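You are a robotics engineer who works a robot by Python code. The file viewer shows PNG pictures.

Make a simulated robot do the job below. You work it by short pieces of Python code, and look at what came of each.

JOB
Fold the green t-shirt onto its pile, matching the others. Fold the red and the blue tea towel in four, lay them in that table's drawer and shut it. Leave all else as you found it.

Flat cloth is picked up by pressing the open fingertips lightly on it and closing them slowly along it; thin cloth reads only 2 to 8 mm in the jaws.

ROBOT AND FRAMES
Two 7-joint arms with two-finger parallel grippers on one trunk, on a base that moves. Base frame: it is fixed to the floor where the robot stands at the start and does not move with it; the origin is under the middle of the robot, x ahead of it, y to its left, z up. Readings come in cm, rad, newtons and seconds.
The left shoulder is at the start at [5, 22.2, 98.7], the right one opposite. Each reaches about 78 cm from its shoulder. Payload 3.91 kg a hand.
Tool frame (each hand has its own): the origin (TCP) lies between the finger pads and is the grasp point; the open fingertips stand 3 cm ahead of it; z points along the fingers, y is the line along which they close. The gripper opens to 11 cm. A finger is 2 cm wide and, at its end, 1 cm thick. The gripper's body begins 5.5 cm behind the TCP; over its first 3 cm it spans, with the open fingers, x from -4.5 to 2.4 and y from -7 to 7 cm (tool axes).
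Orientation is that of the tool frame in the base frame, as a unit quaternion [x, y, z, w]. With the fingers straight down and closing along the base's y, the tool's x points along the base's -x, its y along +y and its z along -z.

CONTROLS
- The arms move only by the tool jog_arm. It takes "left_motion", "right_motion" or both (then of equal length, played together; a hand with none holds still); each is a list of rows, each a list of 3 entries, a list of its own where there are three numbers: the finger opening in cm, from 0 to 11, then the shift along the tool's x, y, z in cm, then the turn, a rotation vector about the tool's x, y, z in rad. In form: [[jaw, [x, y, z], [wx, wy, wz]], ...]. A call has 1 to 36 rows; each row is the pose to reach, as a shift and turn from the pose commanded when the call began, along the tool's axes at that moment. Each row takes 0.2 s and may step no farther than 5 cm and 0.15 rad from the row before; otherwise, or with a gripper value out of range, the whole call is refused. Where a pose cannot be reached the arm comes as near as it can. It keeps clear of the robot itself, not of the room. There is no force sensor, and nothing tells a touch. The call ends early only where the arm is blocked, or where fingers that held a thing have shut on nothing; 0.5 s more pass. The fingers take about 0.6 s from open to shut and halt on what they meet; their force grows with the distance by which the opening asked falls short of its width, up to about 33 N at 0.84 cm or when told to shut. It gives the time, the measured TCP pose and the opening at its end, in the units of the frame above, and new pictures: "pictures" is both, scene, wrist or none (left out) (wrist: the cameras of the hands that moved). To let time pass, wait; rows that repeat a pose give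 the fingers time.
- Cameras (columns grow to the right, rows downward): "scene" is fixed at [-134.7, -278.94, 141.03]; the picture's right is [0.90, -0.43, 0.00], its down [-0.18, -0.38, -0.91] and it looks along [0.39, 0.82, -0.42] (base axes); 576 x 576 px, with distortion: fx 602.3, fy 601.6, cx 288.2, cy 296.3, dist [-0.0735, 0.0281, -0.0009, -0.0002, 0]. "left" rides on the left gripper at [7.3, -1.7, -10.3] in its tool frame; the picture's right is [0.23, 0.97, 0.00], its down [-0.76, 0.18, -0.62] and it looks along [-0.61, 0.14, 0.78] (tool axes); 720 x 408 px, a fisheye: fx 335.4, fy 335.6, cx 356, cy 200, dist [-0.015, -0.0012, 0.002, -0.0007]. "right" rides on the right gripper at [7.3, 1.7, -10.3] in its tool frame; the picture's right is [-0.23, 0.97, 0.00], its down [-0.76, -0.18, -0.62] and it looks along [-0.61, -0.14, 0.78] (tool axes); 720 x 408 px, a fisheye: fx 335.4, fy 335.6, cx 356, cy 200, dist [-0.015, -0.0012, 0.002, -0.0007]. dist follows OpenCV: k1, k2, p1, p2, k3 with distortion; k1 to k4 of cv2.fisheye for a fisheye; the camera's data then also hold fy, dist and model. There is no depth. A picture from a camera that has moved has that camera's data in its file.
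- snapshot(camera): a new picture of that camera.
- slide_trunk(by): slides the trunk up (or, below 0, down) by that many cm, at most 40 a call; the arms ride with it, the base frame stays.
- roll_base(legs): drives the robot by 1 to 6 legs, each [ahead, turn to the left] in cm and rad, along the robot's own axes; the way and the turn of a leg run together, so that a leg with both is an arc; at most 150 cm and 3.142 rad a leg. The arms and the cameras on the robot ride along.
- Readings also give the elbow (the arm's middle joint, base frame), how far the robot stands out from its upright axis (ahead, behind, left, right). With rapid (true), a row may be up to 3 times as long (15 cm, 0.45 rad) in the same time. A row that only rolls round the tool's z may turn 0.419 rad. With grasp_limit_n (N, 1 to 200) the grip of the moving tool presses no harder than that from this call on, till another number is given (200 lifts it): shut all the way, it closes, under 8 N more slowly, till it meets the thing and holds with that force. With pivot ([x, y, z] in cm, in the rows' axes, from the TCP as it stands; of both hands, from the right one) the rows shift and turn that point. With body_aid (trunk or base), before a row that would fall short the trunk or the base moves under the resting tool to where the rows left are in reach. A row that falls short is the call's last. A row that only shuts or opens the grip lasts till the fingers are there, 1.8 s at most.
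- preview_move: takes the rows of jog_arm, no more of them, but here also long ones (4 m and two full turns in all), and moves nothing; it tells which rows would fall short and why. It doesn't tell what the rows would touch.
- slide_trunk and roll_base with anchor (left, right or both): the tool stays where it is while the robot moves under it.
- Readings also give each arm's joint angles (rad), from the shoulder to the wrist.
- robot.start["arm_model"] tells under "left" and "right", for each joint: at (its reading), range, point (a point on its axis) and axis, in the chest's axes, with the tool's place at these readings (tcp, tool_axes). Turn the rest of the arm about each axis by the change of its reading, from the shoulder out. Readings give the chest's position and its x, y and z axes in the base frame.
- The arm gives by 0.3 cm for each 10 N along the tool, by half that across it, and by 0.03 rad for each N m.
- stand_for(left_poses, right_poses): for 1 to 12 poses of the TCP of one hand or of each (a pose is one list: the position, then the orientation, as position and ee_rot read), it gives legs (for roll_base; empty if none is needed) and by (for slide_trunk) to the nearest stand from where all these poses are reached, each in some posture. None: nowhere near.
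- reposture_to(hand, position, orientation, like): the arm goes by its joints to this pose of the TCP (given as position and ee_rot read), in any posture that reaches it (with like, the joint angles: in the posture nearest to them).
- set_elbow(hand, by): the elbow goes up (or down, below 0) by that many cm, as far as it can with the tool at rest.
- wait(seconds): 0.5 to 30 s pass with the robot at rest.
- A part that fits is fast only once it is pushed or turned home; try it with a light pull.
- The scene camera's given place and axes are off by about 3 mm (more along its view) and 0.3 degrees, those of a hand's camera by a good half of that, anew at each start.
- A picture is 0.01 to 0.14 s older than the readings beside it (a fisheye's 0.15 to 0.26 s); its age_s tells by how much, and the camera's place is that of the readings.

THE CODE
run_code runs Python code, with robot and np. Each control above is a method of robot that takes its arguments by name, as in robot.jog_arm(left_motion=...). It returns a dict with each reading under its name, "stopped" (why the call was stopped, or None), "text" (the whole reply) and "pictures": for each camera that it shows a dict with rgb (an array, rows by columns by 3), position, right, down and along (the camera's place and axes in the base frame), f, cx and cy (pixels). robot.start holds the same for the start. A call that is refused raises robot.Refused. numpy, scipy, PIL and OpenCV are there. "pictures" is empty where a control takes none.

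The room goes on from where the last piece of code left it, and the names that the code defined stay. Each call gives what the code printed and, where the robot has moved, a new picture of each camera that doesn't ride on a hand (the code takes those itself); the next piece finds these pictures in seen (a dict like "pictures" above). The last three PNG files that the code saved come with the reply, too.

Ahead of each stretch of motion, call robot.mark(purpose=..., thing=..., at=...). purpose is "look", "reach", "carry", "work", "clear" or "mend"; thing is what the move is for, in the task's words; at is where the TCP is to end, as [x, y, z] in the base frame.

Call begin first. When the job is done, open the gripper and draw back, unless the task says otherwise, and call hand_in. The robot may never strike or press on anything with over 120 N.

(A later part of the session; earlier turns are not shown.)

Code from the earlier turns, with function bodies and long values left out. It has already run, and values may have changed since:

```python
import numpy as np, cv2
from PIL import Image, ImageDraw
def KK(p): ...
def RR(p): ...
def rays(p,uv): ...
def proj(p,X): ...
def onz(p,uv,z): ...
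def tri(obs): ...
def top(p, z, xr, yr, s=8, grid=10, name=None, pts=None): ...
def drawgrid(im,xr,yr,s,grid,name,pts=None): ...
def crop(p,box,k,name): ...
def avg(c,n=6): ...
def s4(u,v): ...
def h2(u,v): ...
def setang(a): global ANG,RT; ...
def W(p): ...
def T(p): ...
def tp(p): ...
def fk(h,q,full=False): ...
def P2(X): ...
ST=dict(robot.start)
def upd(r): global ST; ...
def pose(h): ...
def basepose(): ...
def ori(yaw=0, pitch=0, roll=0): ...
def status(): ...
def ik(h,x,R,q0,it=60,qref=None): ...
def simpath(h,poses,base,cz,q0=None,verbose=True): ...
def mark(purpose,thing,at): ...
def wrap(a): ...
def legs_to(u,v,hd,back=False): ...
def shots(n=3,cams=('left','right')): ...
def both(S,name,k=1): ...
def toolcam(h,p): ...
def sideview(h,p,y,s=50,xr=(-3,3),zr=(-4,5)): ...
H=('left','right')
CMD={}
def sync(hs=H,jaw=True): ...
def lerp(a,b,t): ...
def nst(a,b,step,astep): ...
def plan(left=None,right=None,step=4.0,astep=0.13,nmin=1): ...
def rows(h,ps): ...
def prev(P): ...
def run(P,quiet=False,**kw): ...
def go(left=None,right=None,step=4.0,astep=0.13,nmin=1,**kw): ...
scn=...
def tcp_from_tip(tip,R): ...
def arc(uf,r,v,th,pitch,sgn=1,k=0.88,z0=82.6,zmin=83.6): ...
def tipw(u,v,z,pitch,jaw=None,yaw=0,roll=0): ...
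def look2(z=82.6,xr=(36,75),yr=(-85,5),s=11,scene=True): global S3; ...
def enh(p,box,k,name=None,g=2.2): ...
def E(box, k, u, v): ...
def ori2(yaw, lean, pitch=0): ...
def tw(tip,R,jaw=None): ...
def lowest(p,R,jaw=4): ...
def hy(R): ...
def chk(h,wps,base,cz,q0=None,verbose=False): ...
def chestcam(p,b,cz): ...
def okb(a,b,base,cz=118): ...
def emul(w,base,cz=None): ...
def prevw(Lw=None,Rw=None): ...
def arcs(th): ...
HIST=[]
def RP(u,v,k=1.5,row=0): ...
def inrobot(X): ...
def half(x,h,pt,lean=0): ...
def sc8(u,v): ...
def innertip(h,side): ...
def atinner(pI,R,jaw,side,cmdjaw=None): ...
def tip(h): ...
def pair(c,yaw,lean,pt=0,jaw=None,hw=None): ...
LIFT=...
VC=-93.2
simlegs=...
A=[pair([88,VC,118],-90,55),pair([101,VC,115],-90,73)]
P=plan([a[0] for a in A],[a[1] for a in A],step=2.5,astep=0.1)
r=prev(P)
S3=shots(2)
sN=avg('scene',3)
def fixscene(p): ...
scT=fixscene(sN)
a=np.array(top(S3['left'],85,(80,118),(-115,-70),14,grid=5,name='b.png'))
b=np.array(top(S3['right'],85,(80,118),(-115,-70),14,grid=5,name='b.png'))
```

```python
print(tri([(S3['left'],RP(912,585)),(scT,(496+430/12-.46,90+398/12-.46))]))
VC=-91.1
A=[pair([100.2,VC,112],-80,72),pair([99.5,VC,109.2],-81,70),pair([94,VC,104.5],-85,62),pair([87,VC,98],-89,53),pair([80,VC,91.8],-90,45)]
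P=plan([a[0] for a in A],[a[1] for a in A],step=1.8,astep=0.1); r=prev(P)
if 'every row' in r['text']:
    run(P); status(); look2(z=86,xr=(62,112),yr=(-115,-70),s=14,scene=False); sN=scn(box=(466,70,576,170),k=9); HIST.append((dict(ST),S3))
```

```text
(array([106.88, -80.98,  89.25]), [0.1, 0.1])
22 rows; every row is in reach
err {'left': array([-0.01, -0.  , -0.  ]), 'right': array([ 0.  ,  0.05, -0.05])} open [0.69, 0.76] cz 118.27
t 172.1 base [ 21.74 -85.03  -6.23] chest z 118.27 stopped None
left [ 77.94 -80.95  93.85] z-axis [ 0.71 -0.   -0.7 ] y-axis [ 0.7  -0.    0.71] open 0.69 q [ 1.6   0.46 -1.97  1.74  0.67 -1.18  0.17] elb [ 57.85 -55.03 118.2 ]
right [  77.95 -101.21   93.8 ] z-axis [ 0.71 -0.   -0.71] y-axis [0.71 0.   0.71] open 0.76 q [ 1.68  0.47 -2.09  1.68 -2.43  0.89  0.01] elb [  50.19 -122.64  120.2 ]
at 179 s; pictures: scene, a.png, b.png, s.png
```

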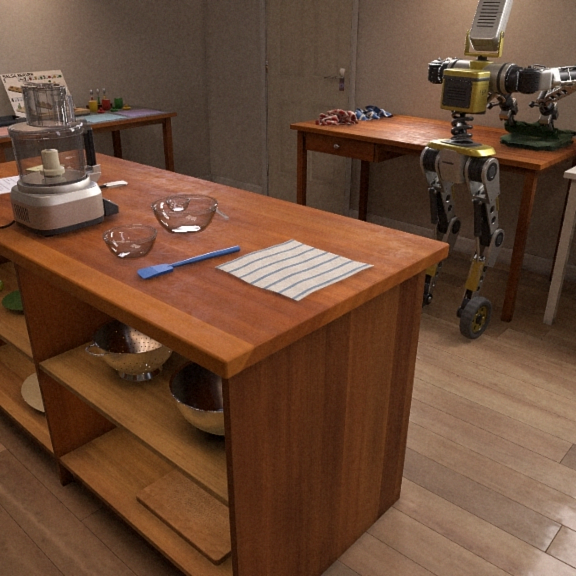

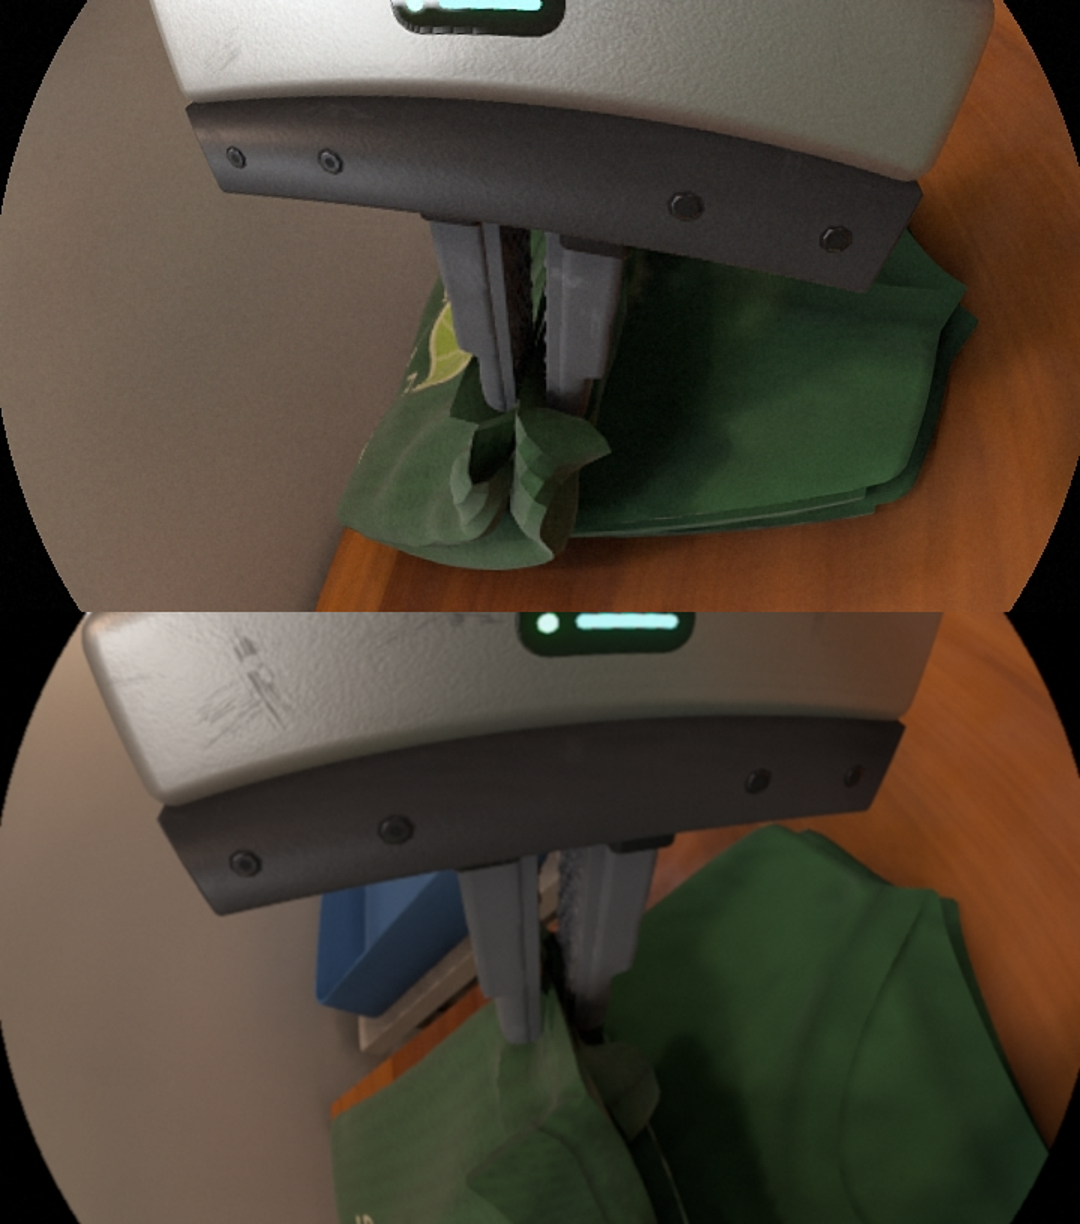

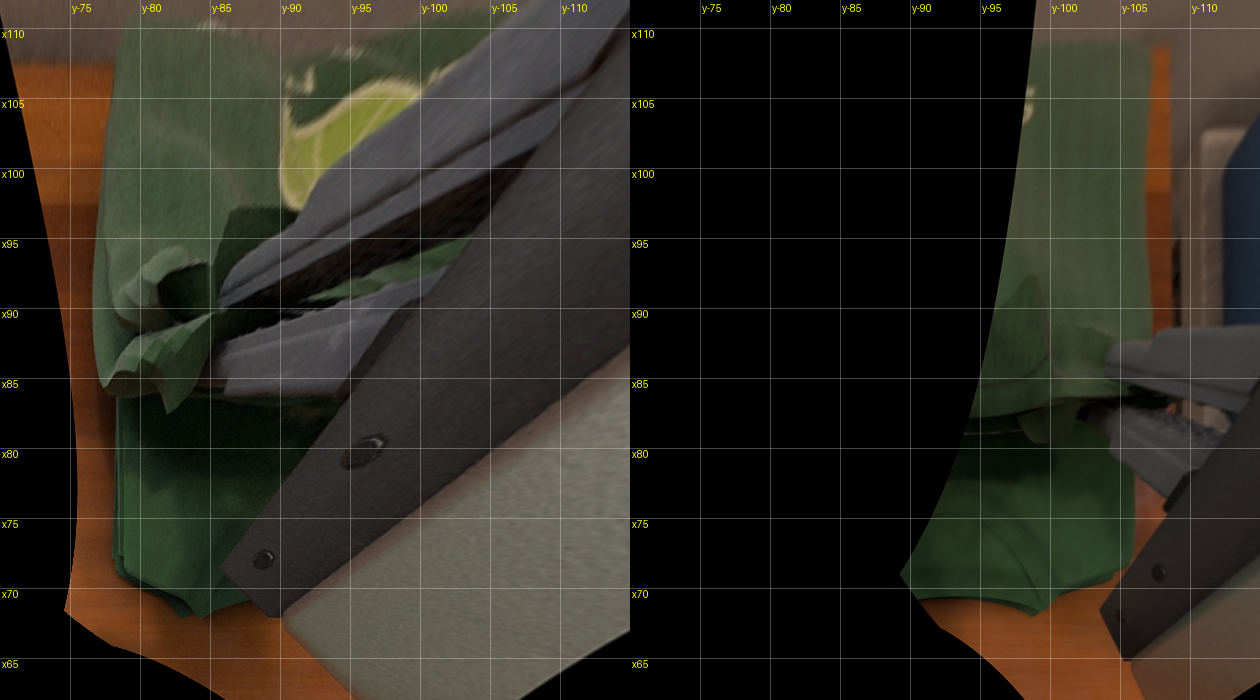

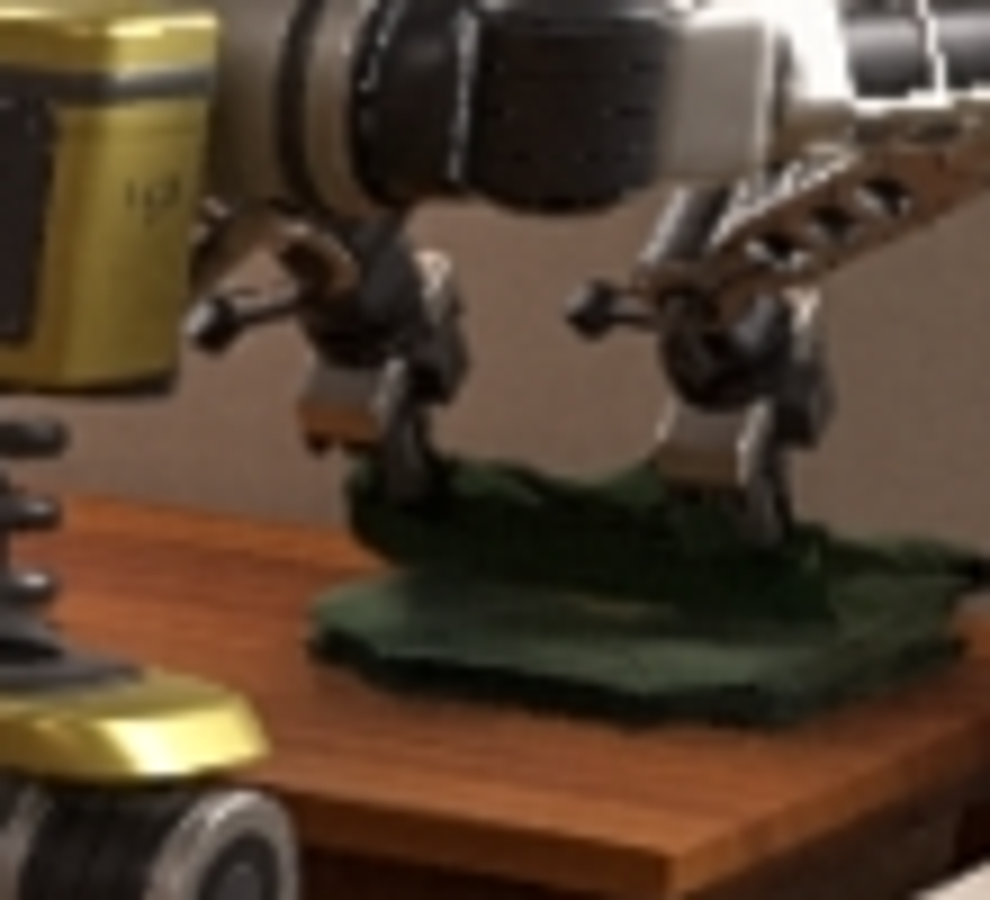

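```python
VC=-91.9
A=[pair([77,VC,89],-90,43),pair([75.2,VC,87.0],-90,42)]
ok=go([a[0] for a in A],[a[1] for a in A],step=1.5)
if ok:
    mark('clear','green t-shirt',[62,-82,104])
    R=ori2(-90,42); c=np.array([75.2,VC,87.0])+R[:,1]*1.3
    A=[pair(c,-90,42,jaw=3.3),pair(c+[-5,0,0.8],-90,40,jaw=3.3),pair(c+[-9,0,5],-90,30,jaw=4)]
    Lw=[a[0] for a in A]+[([68,-80,106],ori(-10,-8),6)]; Rw=[a[1] for a in A]+[([66,-103,106],ori(0,-8),6)]
    P=plan(Lw,Rw,step=[1,1.5,2.5,4],nmin=[4,1,1,1],astep=0.145); r=prev(P)
    if 'every row' in r['text']:
        run(P); status(); look2(z=86.5,xr=(60,112),yr=(-115,-70),s=14,scene=False); sN=scn(box=(466,70,576,170),k=9); HIST.append((dict(ST),S3))
```

```text
err {'left': array([0.03, 0.01, 0.16]), 'right': array([0.18, 0.04, 0.34])} open [0.71, 0.81] cz 118.32
23 rows; every row is in reach
err {'left': array([0.01, 0.  , 0.04]), 'right': array([-0.03,  0.03,  0.05])} open [6.0, 6.0] cz 118.26
t 189.4 base [ 21.74 -85.04  -6.23] chest z 118.26 stopped None
left [ 68.01 -80.   106.04] z-axis [-0.14  0.02 -0.99] y-axis [ 0.17  0.98 -0.  ] open 6.0 q [ 1.71  0.47 -1.56  1.52  1.82 -1.73  1.  ] elb [ 57.48 -54.87 122.2 ]
right [  65.97 -102.97  106.05] z-axis [-0.14 -0.   -0.99] y-axis [-0.  1. -0.] open 6.0 q [ 1.96  0.5  -1.91  1.53 -1.12  1.54 -2.3 ] elb [  48.25 -123.14  127.7 ]
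at 189 s; pictures: scene, a.png, b.png, s.png
```

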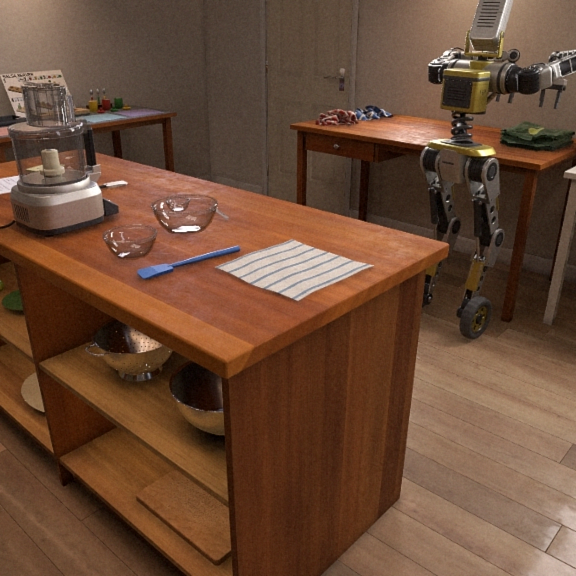

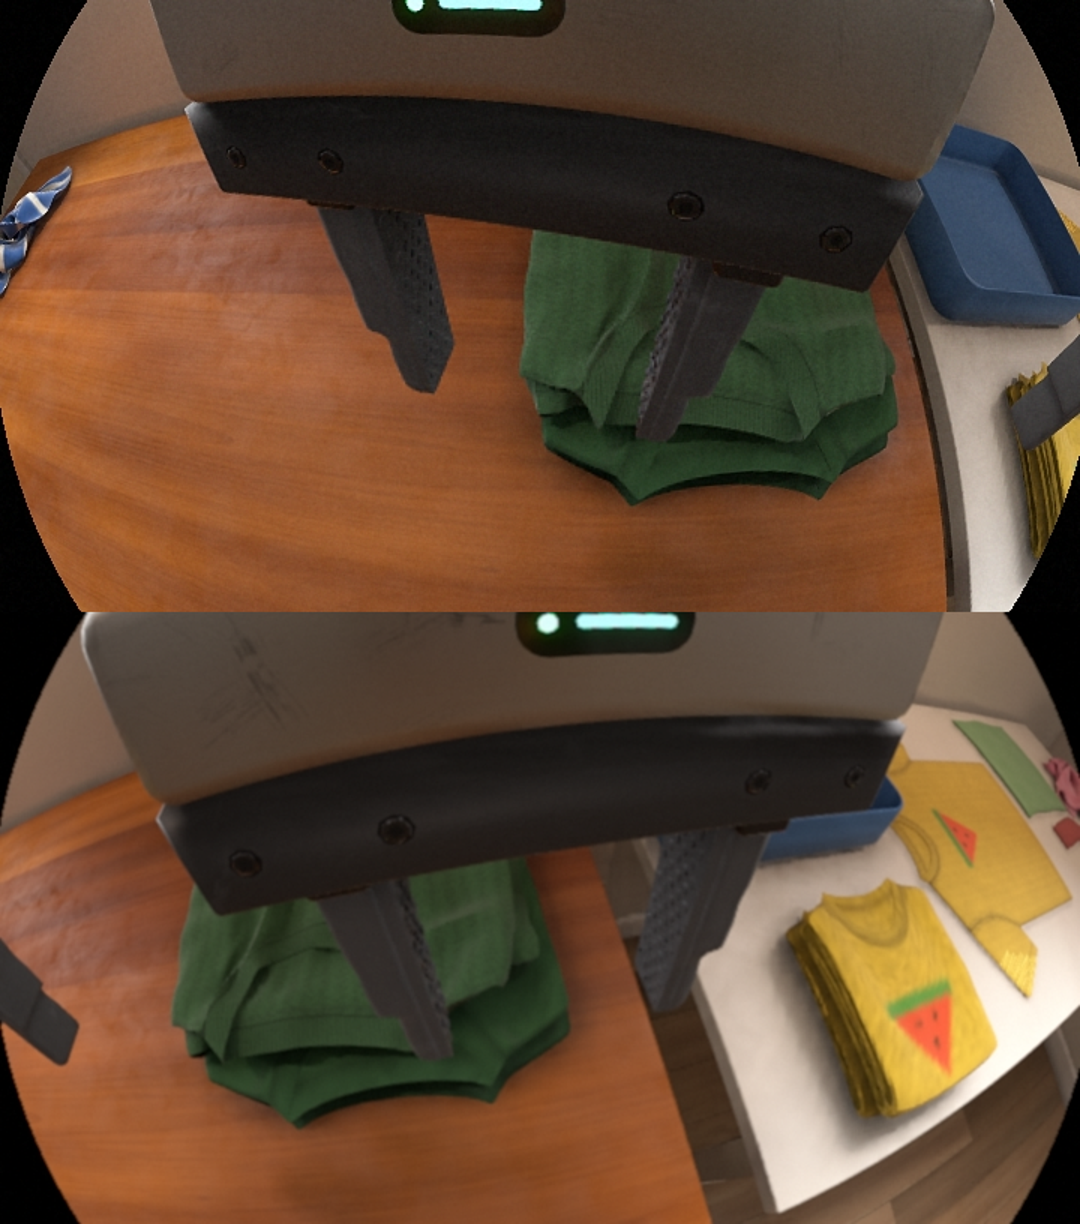

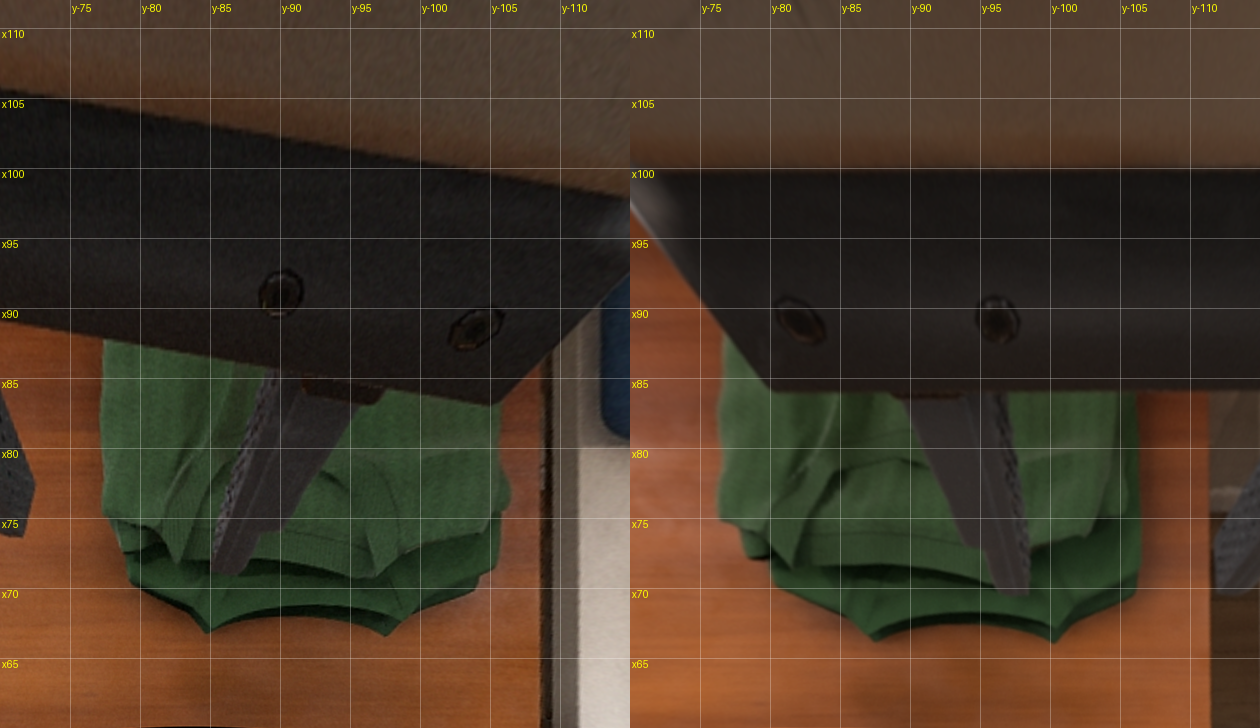

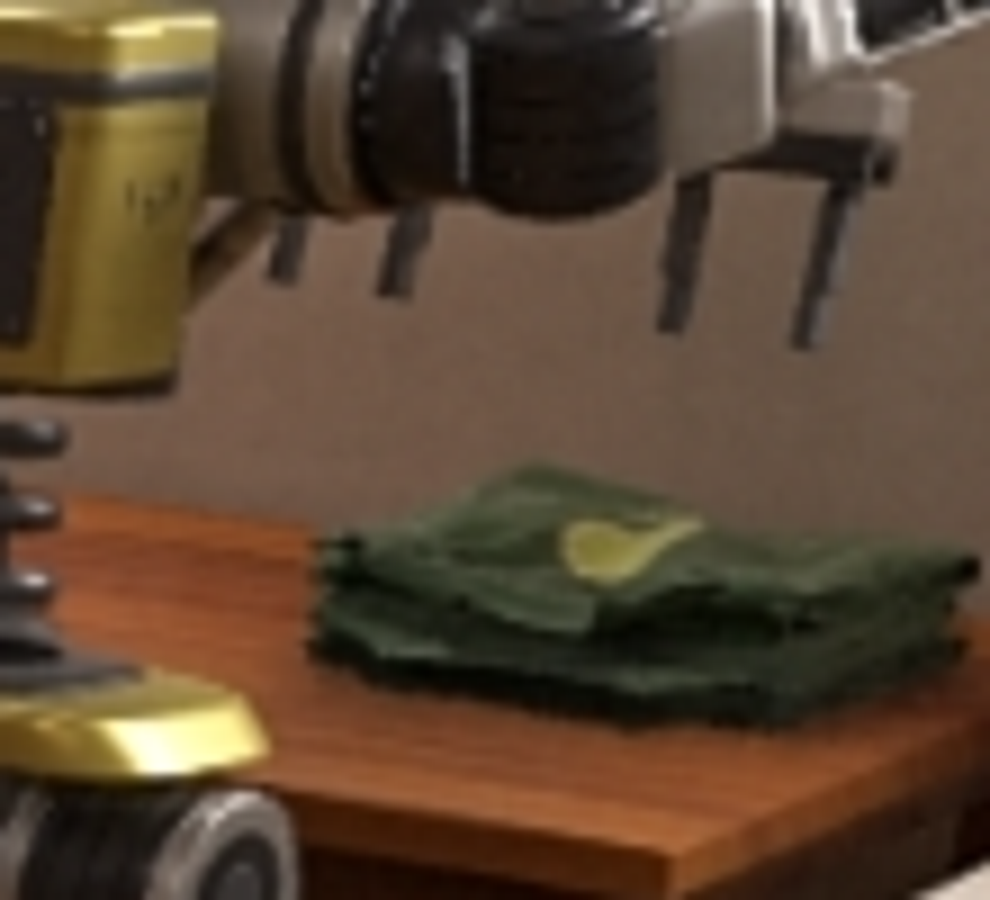

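```python
mark('look','green t-shirt',[74,-76,108])
go([([74,-76,108],ori(-25,18),11)],[([72,-106,108],ori(12,18),11)])
look2(z=87,xr=(62,114),yr=(-115,-70),s=14,scene=False); HIST.append((dict(ST),S3))
```

```text
err {'left': array([0.05, 0.05, 0.  ]), 'right': array([-0.03,  0.06,  0.08])} open [10.99, 10.99] cz 118.32
at 191 s; pictures: scene, a.png, b.png
```

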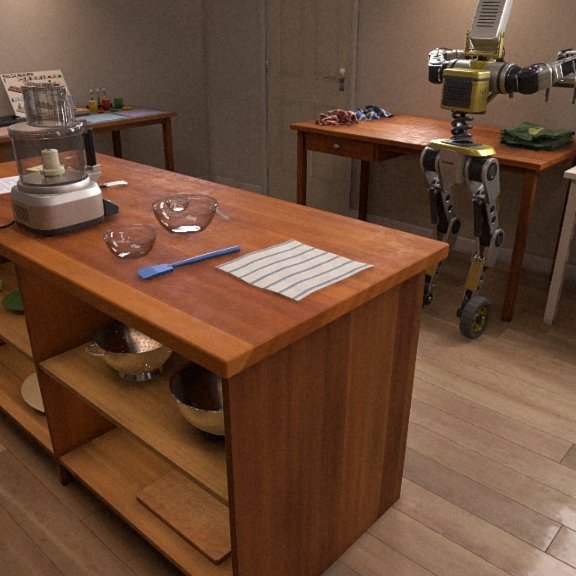

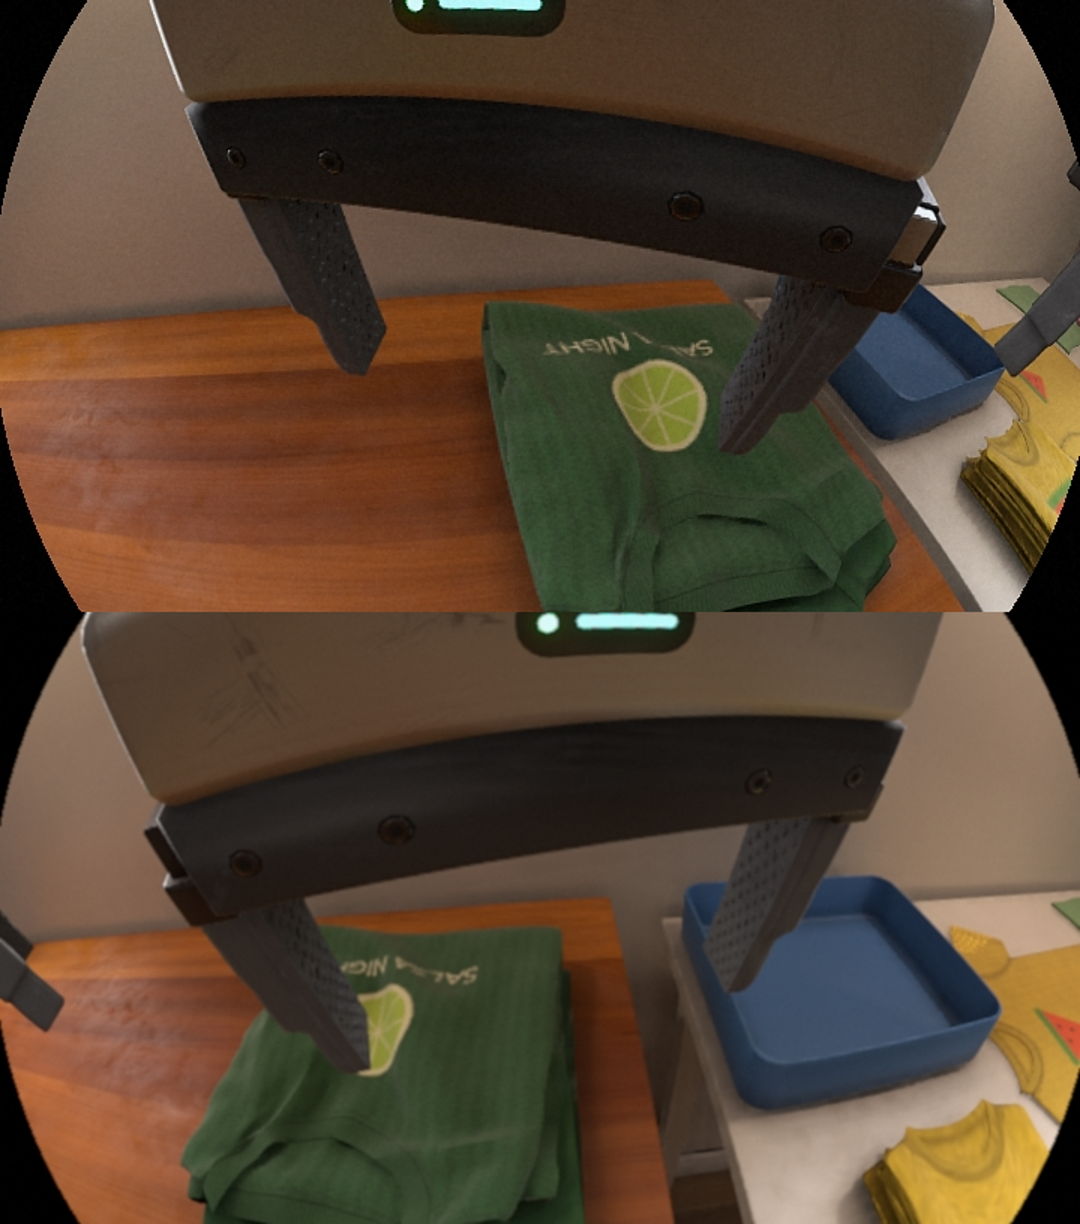

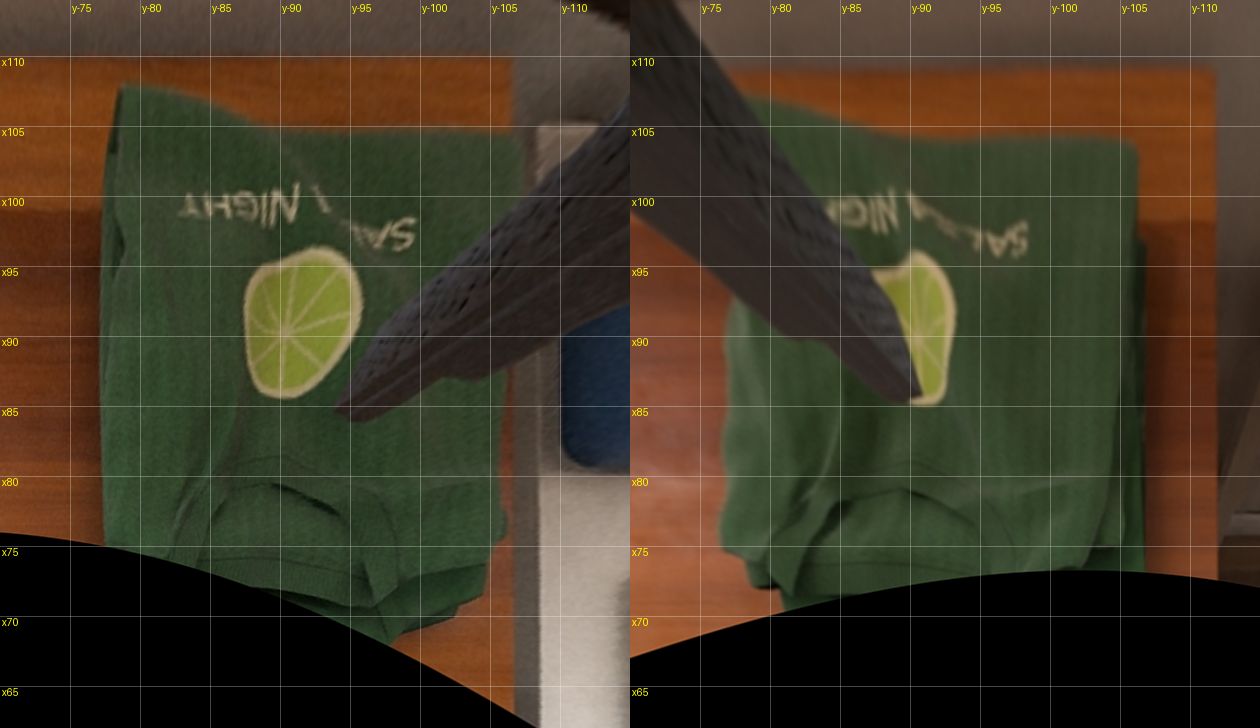

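```python
def TV(u,v,xr,yr,s,z): return np.array([xr[1]-v/s,yr[1]-u/s,z])
def tri2(S,a,b,xr,yr,s,z,w):
    A=TV(a[0],a[1],xr,yr,s,z); B=TV(b[0]-w,b[1],xr,yr,s,z)
    return tri([(S['left'],proj(S['left'],A)[0]),(S['right'],proj(S['right'],B)[0])])
for n,a,b in [('S',(408,233),(1020,240)),('N',(290,203),(890,210)),('lime c',(286,332),(917,337)),('lime near',(283,398),(925,404)),('lime far',(322,247),(915,252)),('neck',(278,484),(910,490)),('far right',(522,140),(1135,148)),('far left',(121,85),(745,92))]:
    print(n,tri2(S3,a,b,(62,114),(-115,-70),14,87,630))
scT=fixscene(sN); print(tri([(S3['left'],RP(488,303)),(scT,(466+535/9-.44,70+466/9-.44))]))
enh(S3['left'],(300,170,620,408),4,'a.png',g=1.8)
```

```text
S (array([ 95.93, -98.11,  87.99]), [0.18, 0.18])
N (array([ 97.06, -89.55,  88.73]), [0.19, 0.19])
lime c (array([ 90.18, -90.41,  86.93]), [0.13, 0.13])
lime near (array([ 85.96, -90.61,  86.22]), [0.15, 0.15])
lime far (array([ 93.76, -91.46,  89.09]), [0.17, 0.17])
neck (array([ 79.29, -89.87,  86.86]), [0.18, 0.18])
far right (array([ 102.5 , -106.08,   87.85]), [0.18, 0.18])
far left (array([106.99, -78.53,  87.44]), [0.14, 0.14])
(array([103.6 , -78.46,  89.92]), [0.27, 0.27])
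at 191 s; pictures: a.png
```

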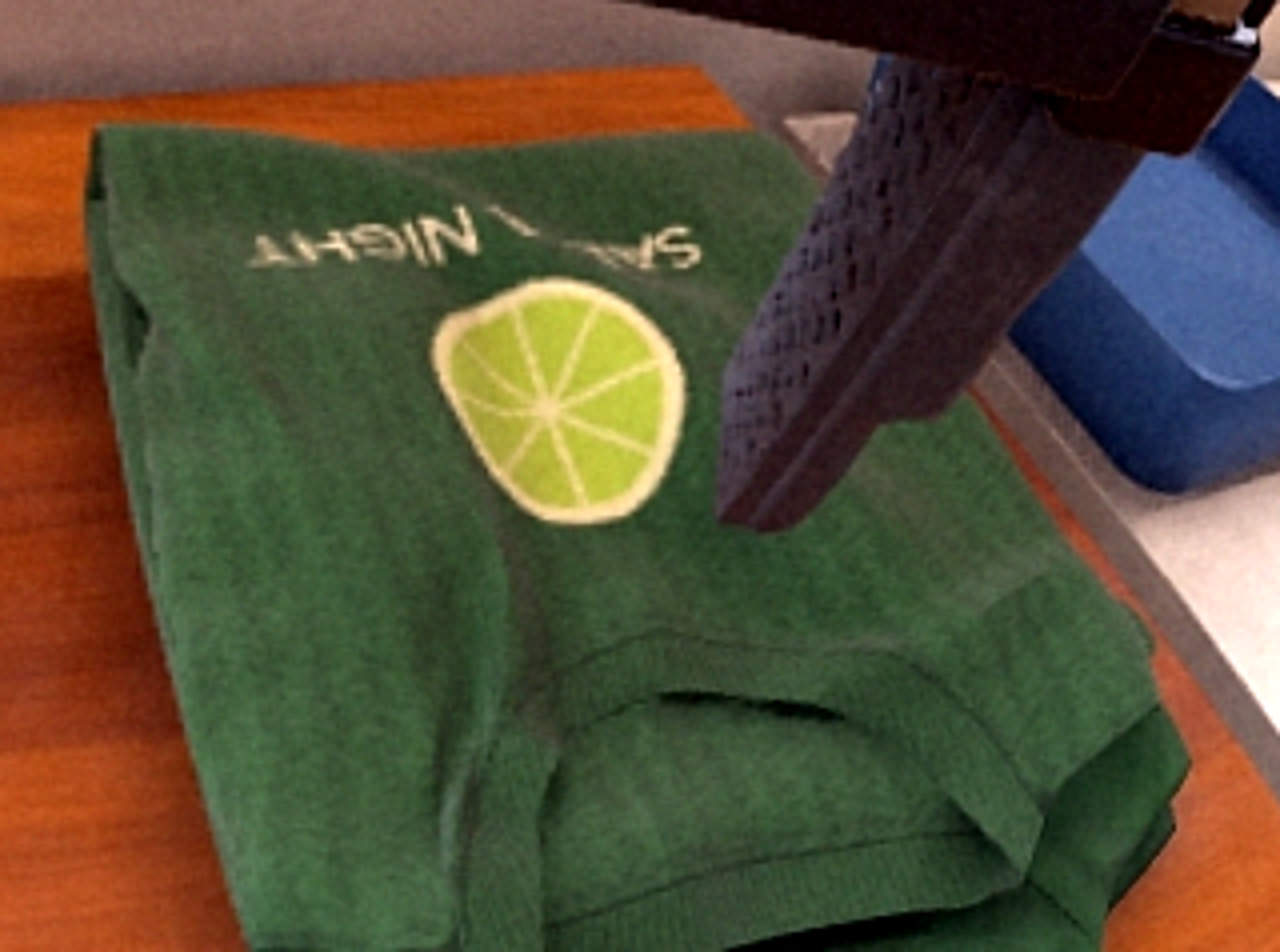

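```python
RP_=ori2(-192,0,-63)
print(RP_[:,2],RP_[:,0])
Lw=[([78,-76,106],ori(-110,-10),9),tw([98,-84.5,96],RP_,9),tw([100.5,-85,90],RP_,9),tw([100.5,-85,87.1],RP_,9)]
print(lowest(*Lw[-1][:2],jaw=9))
Rw=[([62,-106,108],ori(0,0),11),([56,-106,108],ori(0,-10),11),(None,None,None),(None,None,None)]
P=plan(Lw,Rw,step=[4,4,3,1],astep=0.145); r=prev(P)
chk('left',Lw,basepose(),118,None,True)
```

```text
[ 0.87 -0.19 -0.45] [ 0.44 -0.09  0.89]
{'tip': 86.2, 'body': 86.9, 'cam': 96.5}
29 rows; every row is in reach
left [ 78 -76 106] err 0.0 0.00 [ 1.76  0.38 -1.66  1.2   1.59 -1.71 -1.01] elbow [ 57.89 -57.4  123.08]
left [ 95.47 -83.96  97.32] err 0.0 0.00 [ 1.51  0.22 -1.95  0.95  0.52 -0.56 -1.65] elbow [ 58.82 -62.04 115.5 ]
left [ 97.97 -84.46  91.32] err 0.0 0.00 [ 1.32  0.   -1.92  0.45  0.58 -0.33 -1.79] elbow [ 57.47 -68.36 110.07]
left [ 97.97 -84.46  88.42] err 0.3 0.00 [ 1.2  -0.12 -1.64  0.16  0.54 -0.21 -2.07] elbow [ 55.69 -71.99 107.39]
at 191 s; pictures: scene
```

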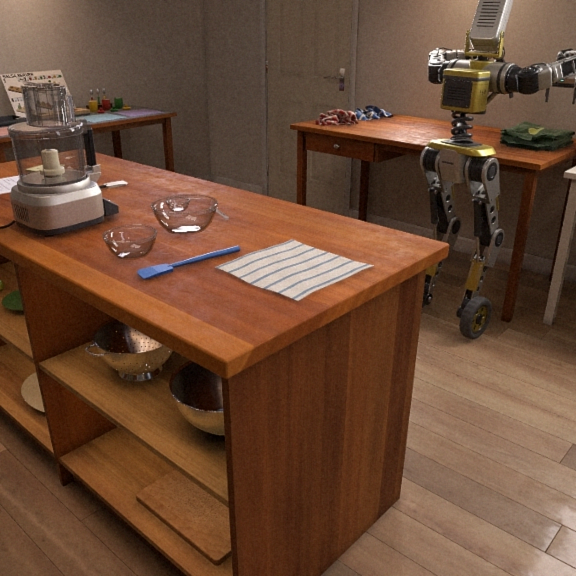

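```python
mark('work','green t-shirt',Lw[-1][0])
if run(P):
    mark('clear','green t-shirt',[80,-78,106])
    go([tw([99.5,-84.8,92],RP_,9),tw([92,-82,103],ori2(-170,0,-40),9)],None,step=[2,4],astep=0.145)
    status(); S3=shots(2,('left',)); both(S3,'a.png',1.5); top(S3['left'],87,(62,114),(-115,-70),14,grid=5,name='b.png'); sN=scn(box=(466,70,576,170),k=9)
```

```text
err {'left': array([-0.12,  0.12,  0.51]), 'right': array([-0.08,  0.05, -0.01])} open [8.97, 10.99] cz 118.33
err {'left': array([ 0.06, -0.01,  0.03])} open [8.99] cz 118.3
t 200.9 base [ 21.74 -85.03  -6.23] chest z 118.3 stopped None
left [ 90.22 -82.33 105.25] z-axis [ 0.63  0.11 -0.77] y-axis [ 0.17 -0.99  0.  ] open 8.99 q [ 1.82  0.15 -2.03  1.01  1.33 -1.07 -1.86] elb [ 58.35 -64.   124.8 ]
right [  56.01 -105.95  108.06] z-axis [-0.17 -0.01 -0.99] y-axis [-0.    1.   -0.01] open 10.99 q [ 2.1   0.77 -1.92  1.96 -1.07  1.56 -2.15] elb [  42.31 -129.12  129.1 ]
at 201 s; pictures: scene, a.png, b.png, s.png
```

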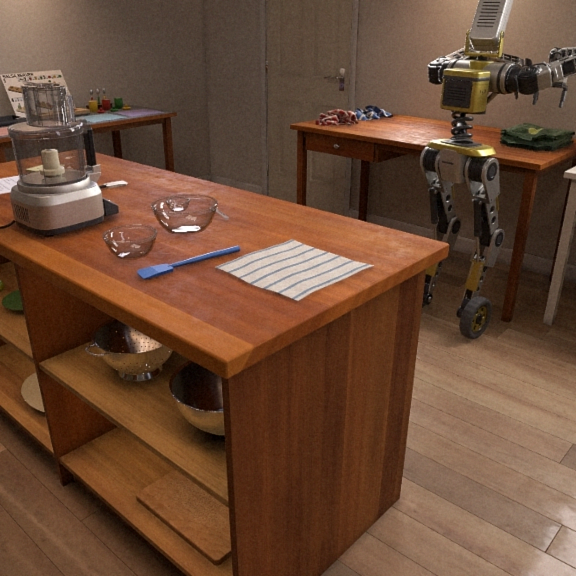

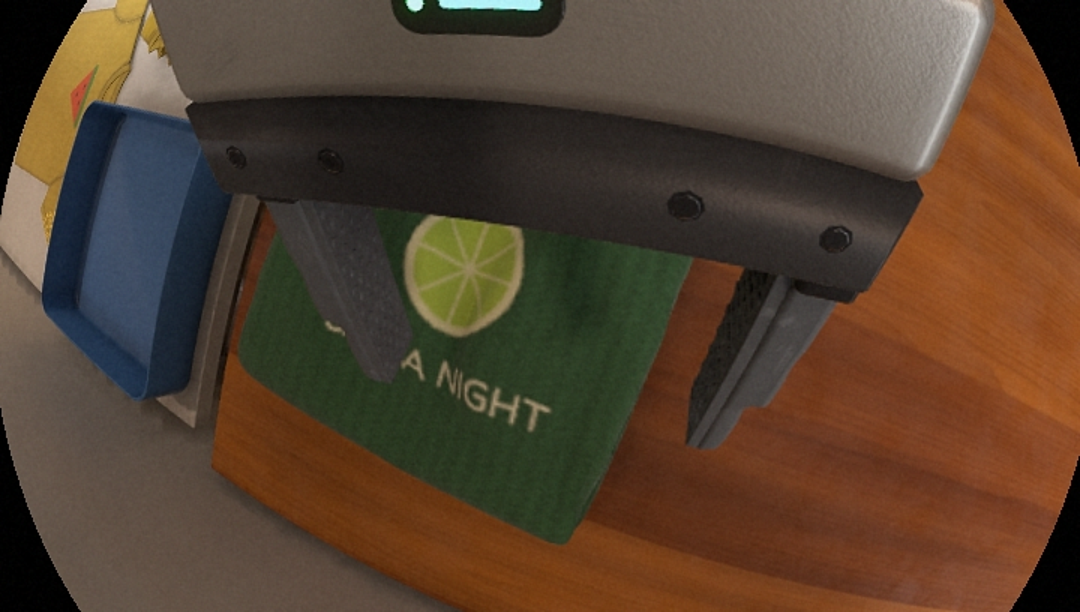

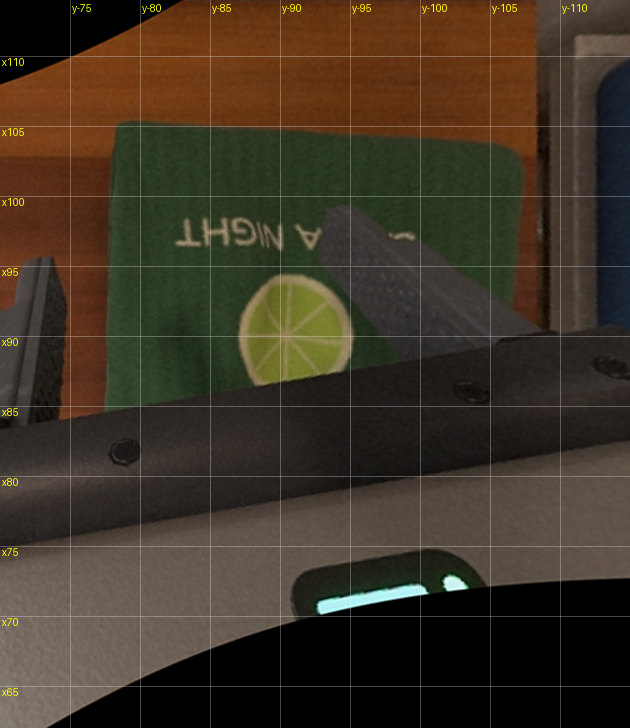

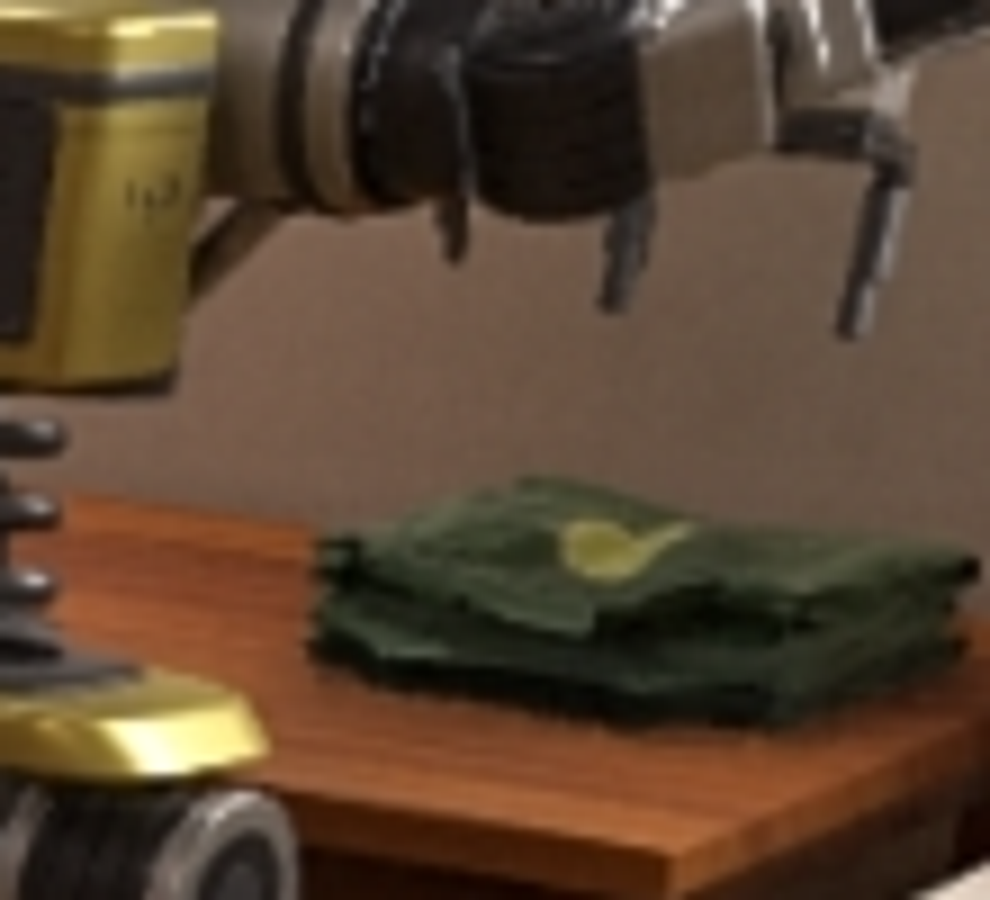

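```python
mark('clear','green t-shirt',[64,-64,110])
P=plan([([76,-72,110],ori(-85,-8),11),([64,-62,110],ori(-6,0),11)],None,step=4.5,astep=0.148); r=prev(P)
if 'every row' in r['text'] and run(P):
    mark('reach','red tea towel',[55,18,105])
    legs=[[-13,float(np.radians(95))],[58,0],[8,float(np.radians(-88.8))]]
    print(simlegs(legs))
    upd(robot.roll_base(legs=legs)); sync(jaw=False); status()
    S3=shots(3); both(S3,'a.png',1.5); HIST.append((dict(ST),S3))
```

```text
21 rows; every row is in reach
err {'left': array([ 0.03, -0.  , -0.04])} open [10.81] cz 118.3
[[np.float64(13.1), np.float64(-92.7), np.float64(88.8)], [np.float64(14.3), np.float64(-34.7), np.float64(88.8)], [np.float64(19.5), np.float64(-29.6), np.float64(-0.0)]]
t 216.7 base [ 18.22 -28.63   2.88] chest z 118.3 stopped None
left [ 56.34   0.51 109.92] z-axis [-0.  0. -1.] y-axis [-0.05  1.    0.  ] open 10.81 q [ 2.23  1.05 -2.02  1.94  1.92 -1.59  0.82] elb [ 34.46  19.17 127.7 ]
right [ 55.16 -44.12 108.02] z-axis [-0.17 -0.03 -0.99] y-axis [-0.16  0.99 -0.  ] open 10.99 q [ 2.09  0.77 -1.91  1.97 -1.07  1.56 -2.15] elb [ 45.08 -69.11 129.1 ]
at 217 s; pictures: scene, a.png
```

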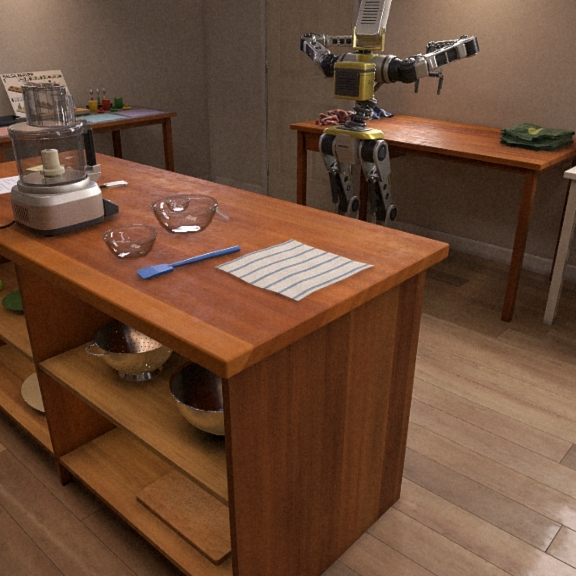

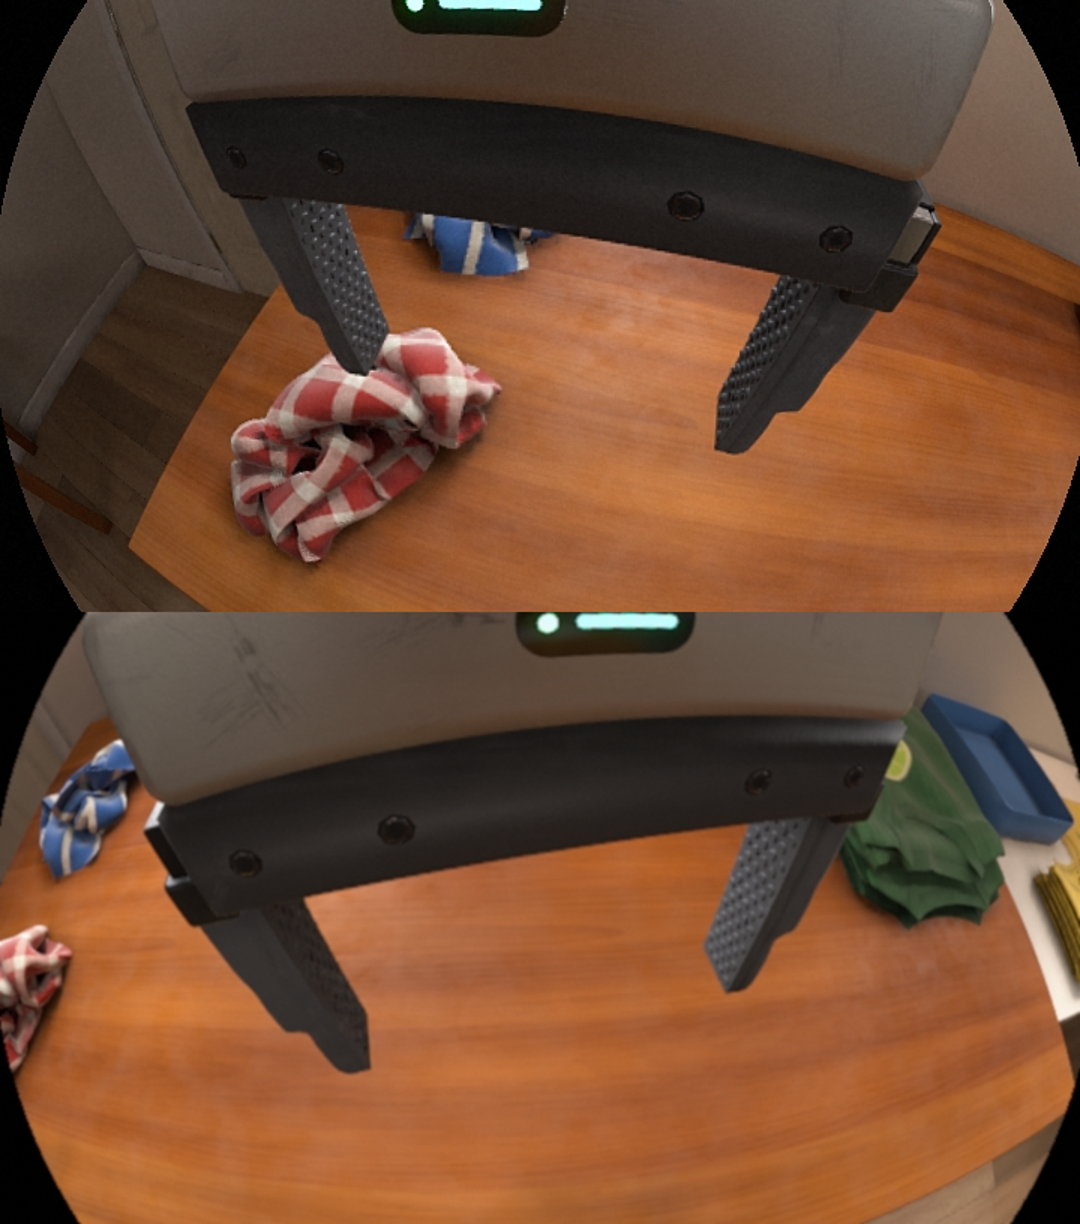

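```python
Sa=shots(8,('left',))
def zoom(p,X,half_cm=16,k=None,name=None,size=900,gam=0.85,up_hint=(1,0,0)):
    # perspective view from the same camera centre, aimed at X
    o=np.array(p['position'],float); d=np.array(X,float)-o; L=np.linalg.norm(d); d/=L
    r=np.cross(d,np.array(up_hint,float)); r/=np.linalg.norm(r); dn=np.cross(d,r)
    f=size/2/(half_cm/L); g=(np.arange(size)-size/2+0.5)/f; A,B=np.meshgrid(g,g)
    P_=o+(d[None]+A.ravel()[:,None]*r+B.ravel()[:,None]*dn)*L
    uv=proj(p,P_).astype(np.float32)
    im=cv2.remap(p['rgb'],uv[:,0].reshape(A.shape),uv[:,1].reshape(A.shape),cv2.INTER_CUBIC)
    im=(255*(im/255.)**gam).astype(np.uint8)
    q=dict(position=o,right=r,down=dn,along=d,f=f,fy=f,cx=size/2-0.5,cy=size/2-0.5,model='radial',dist=np.zeros(5),rgb=im)
    if name: Image.fromarray(im).save(name)
    return q
Za=zoom(Sa['left'],[60,20,85],17,name='b.png')
go([([53,19,103],ori(3,-3),11)],None)
Sb=shots(8,('left',)); both(Sb,'a.png',1.5); Zb=zoom(Sb['left'],[60,20,85],17,name='c.png')
```

```text
err {'left': array([-0.04, -0.  , -0.01])} open [10.81] cz 118.3
at 219 s; pictures: scene, b.png, a.png, c.png
```

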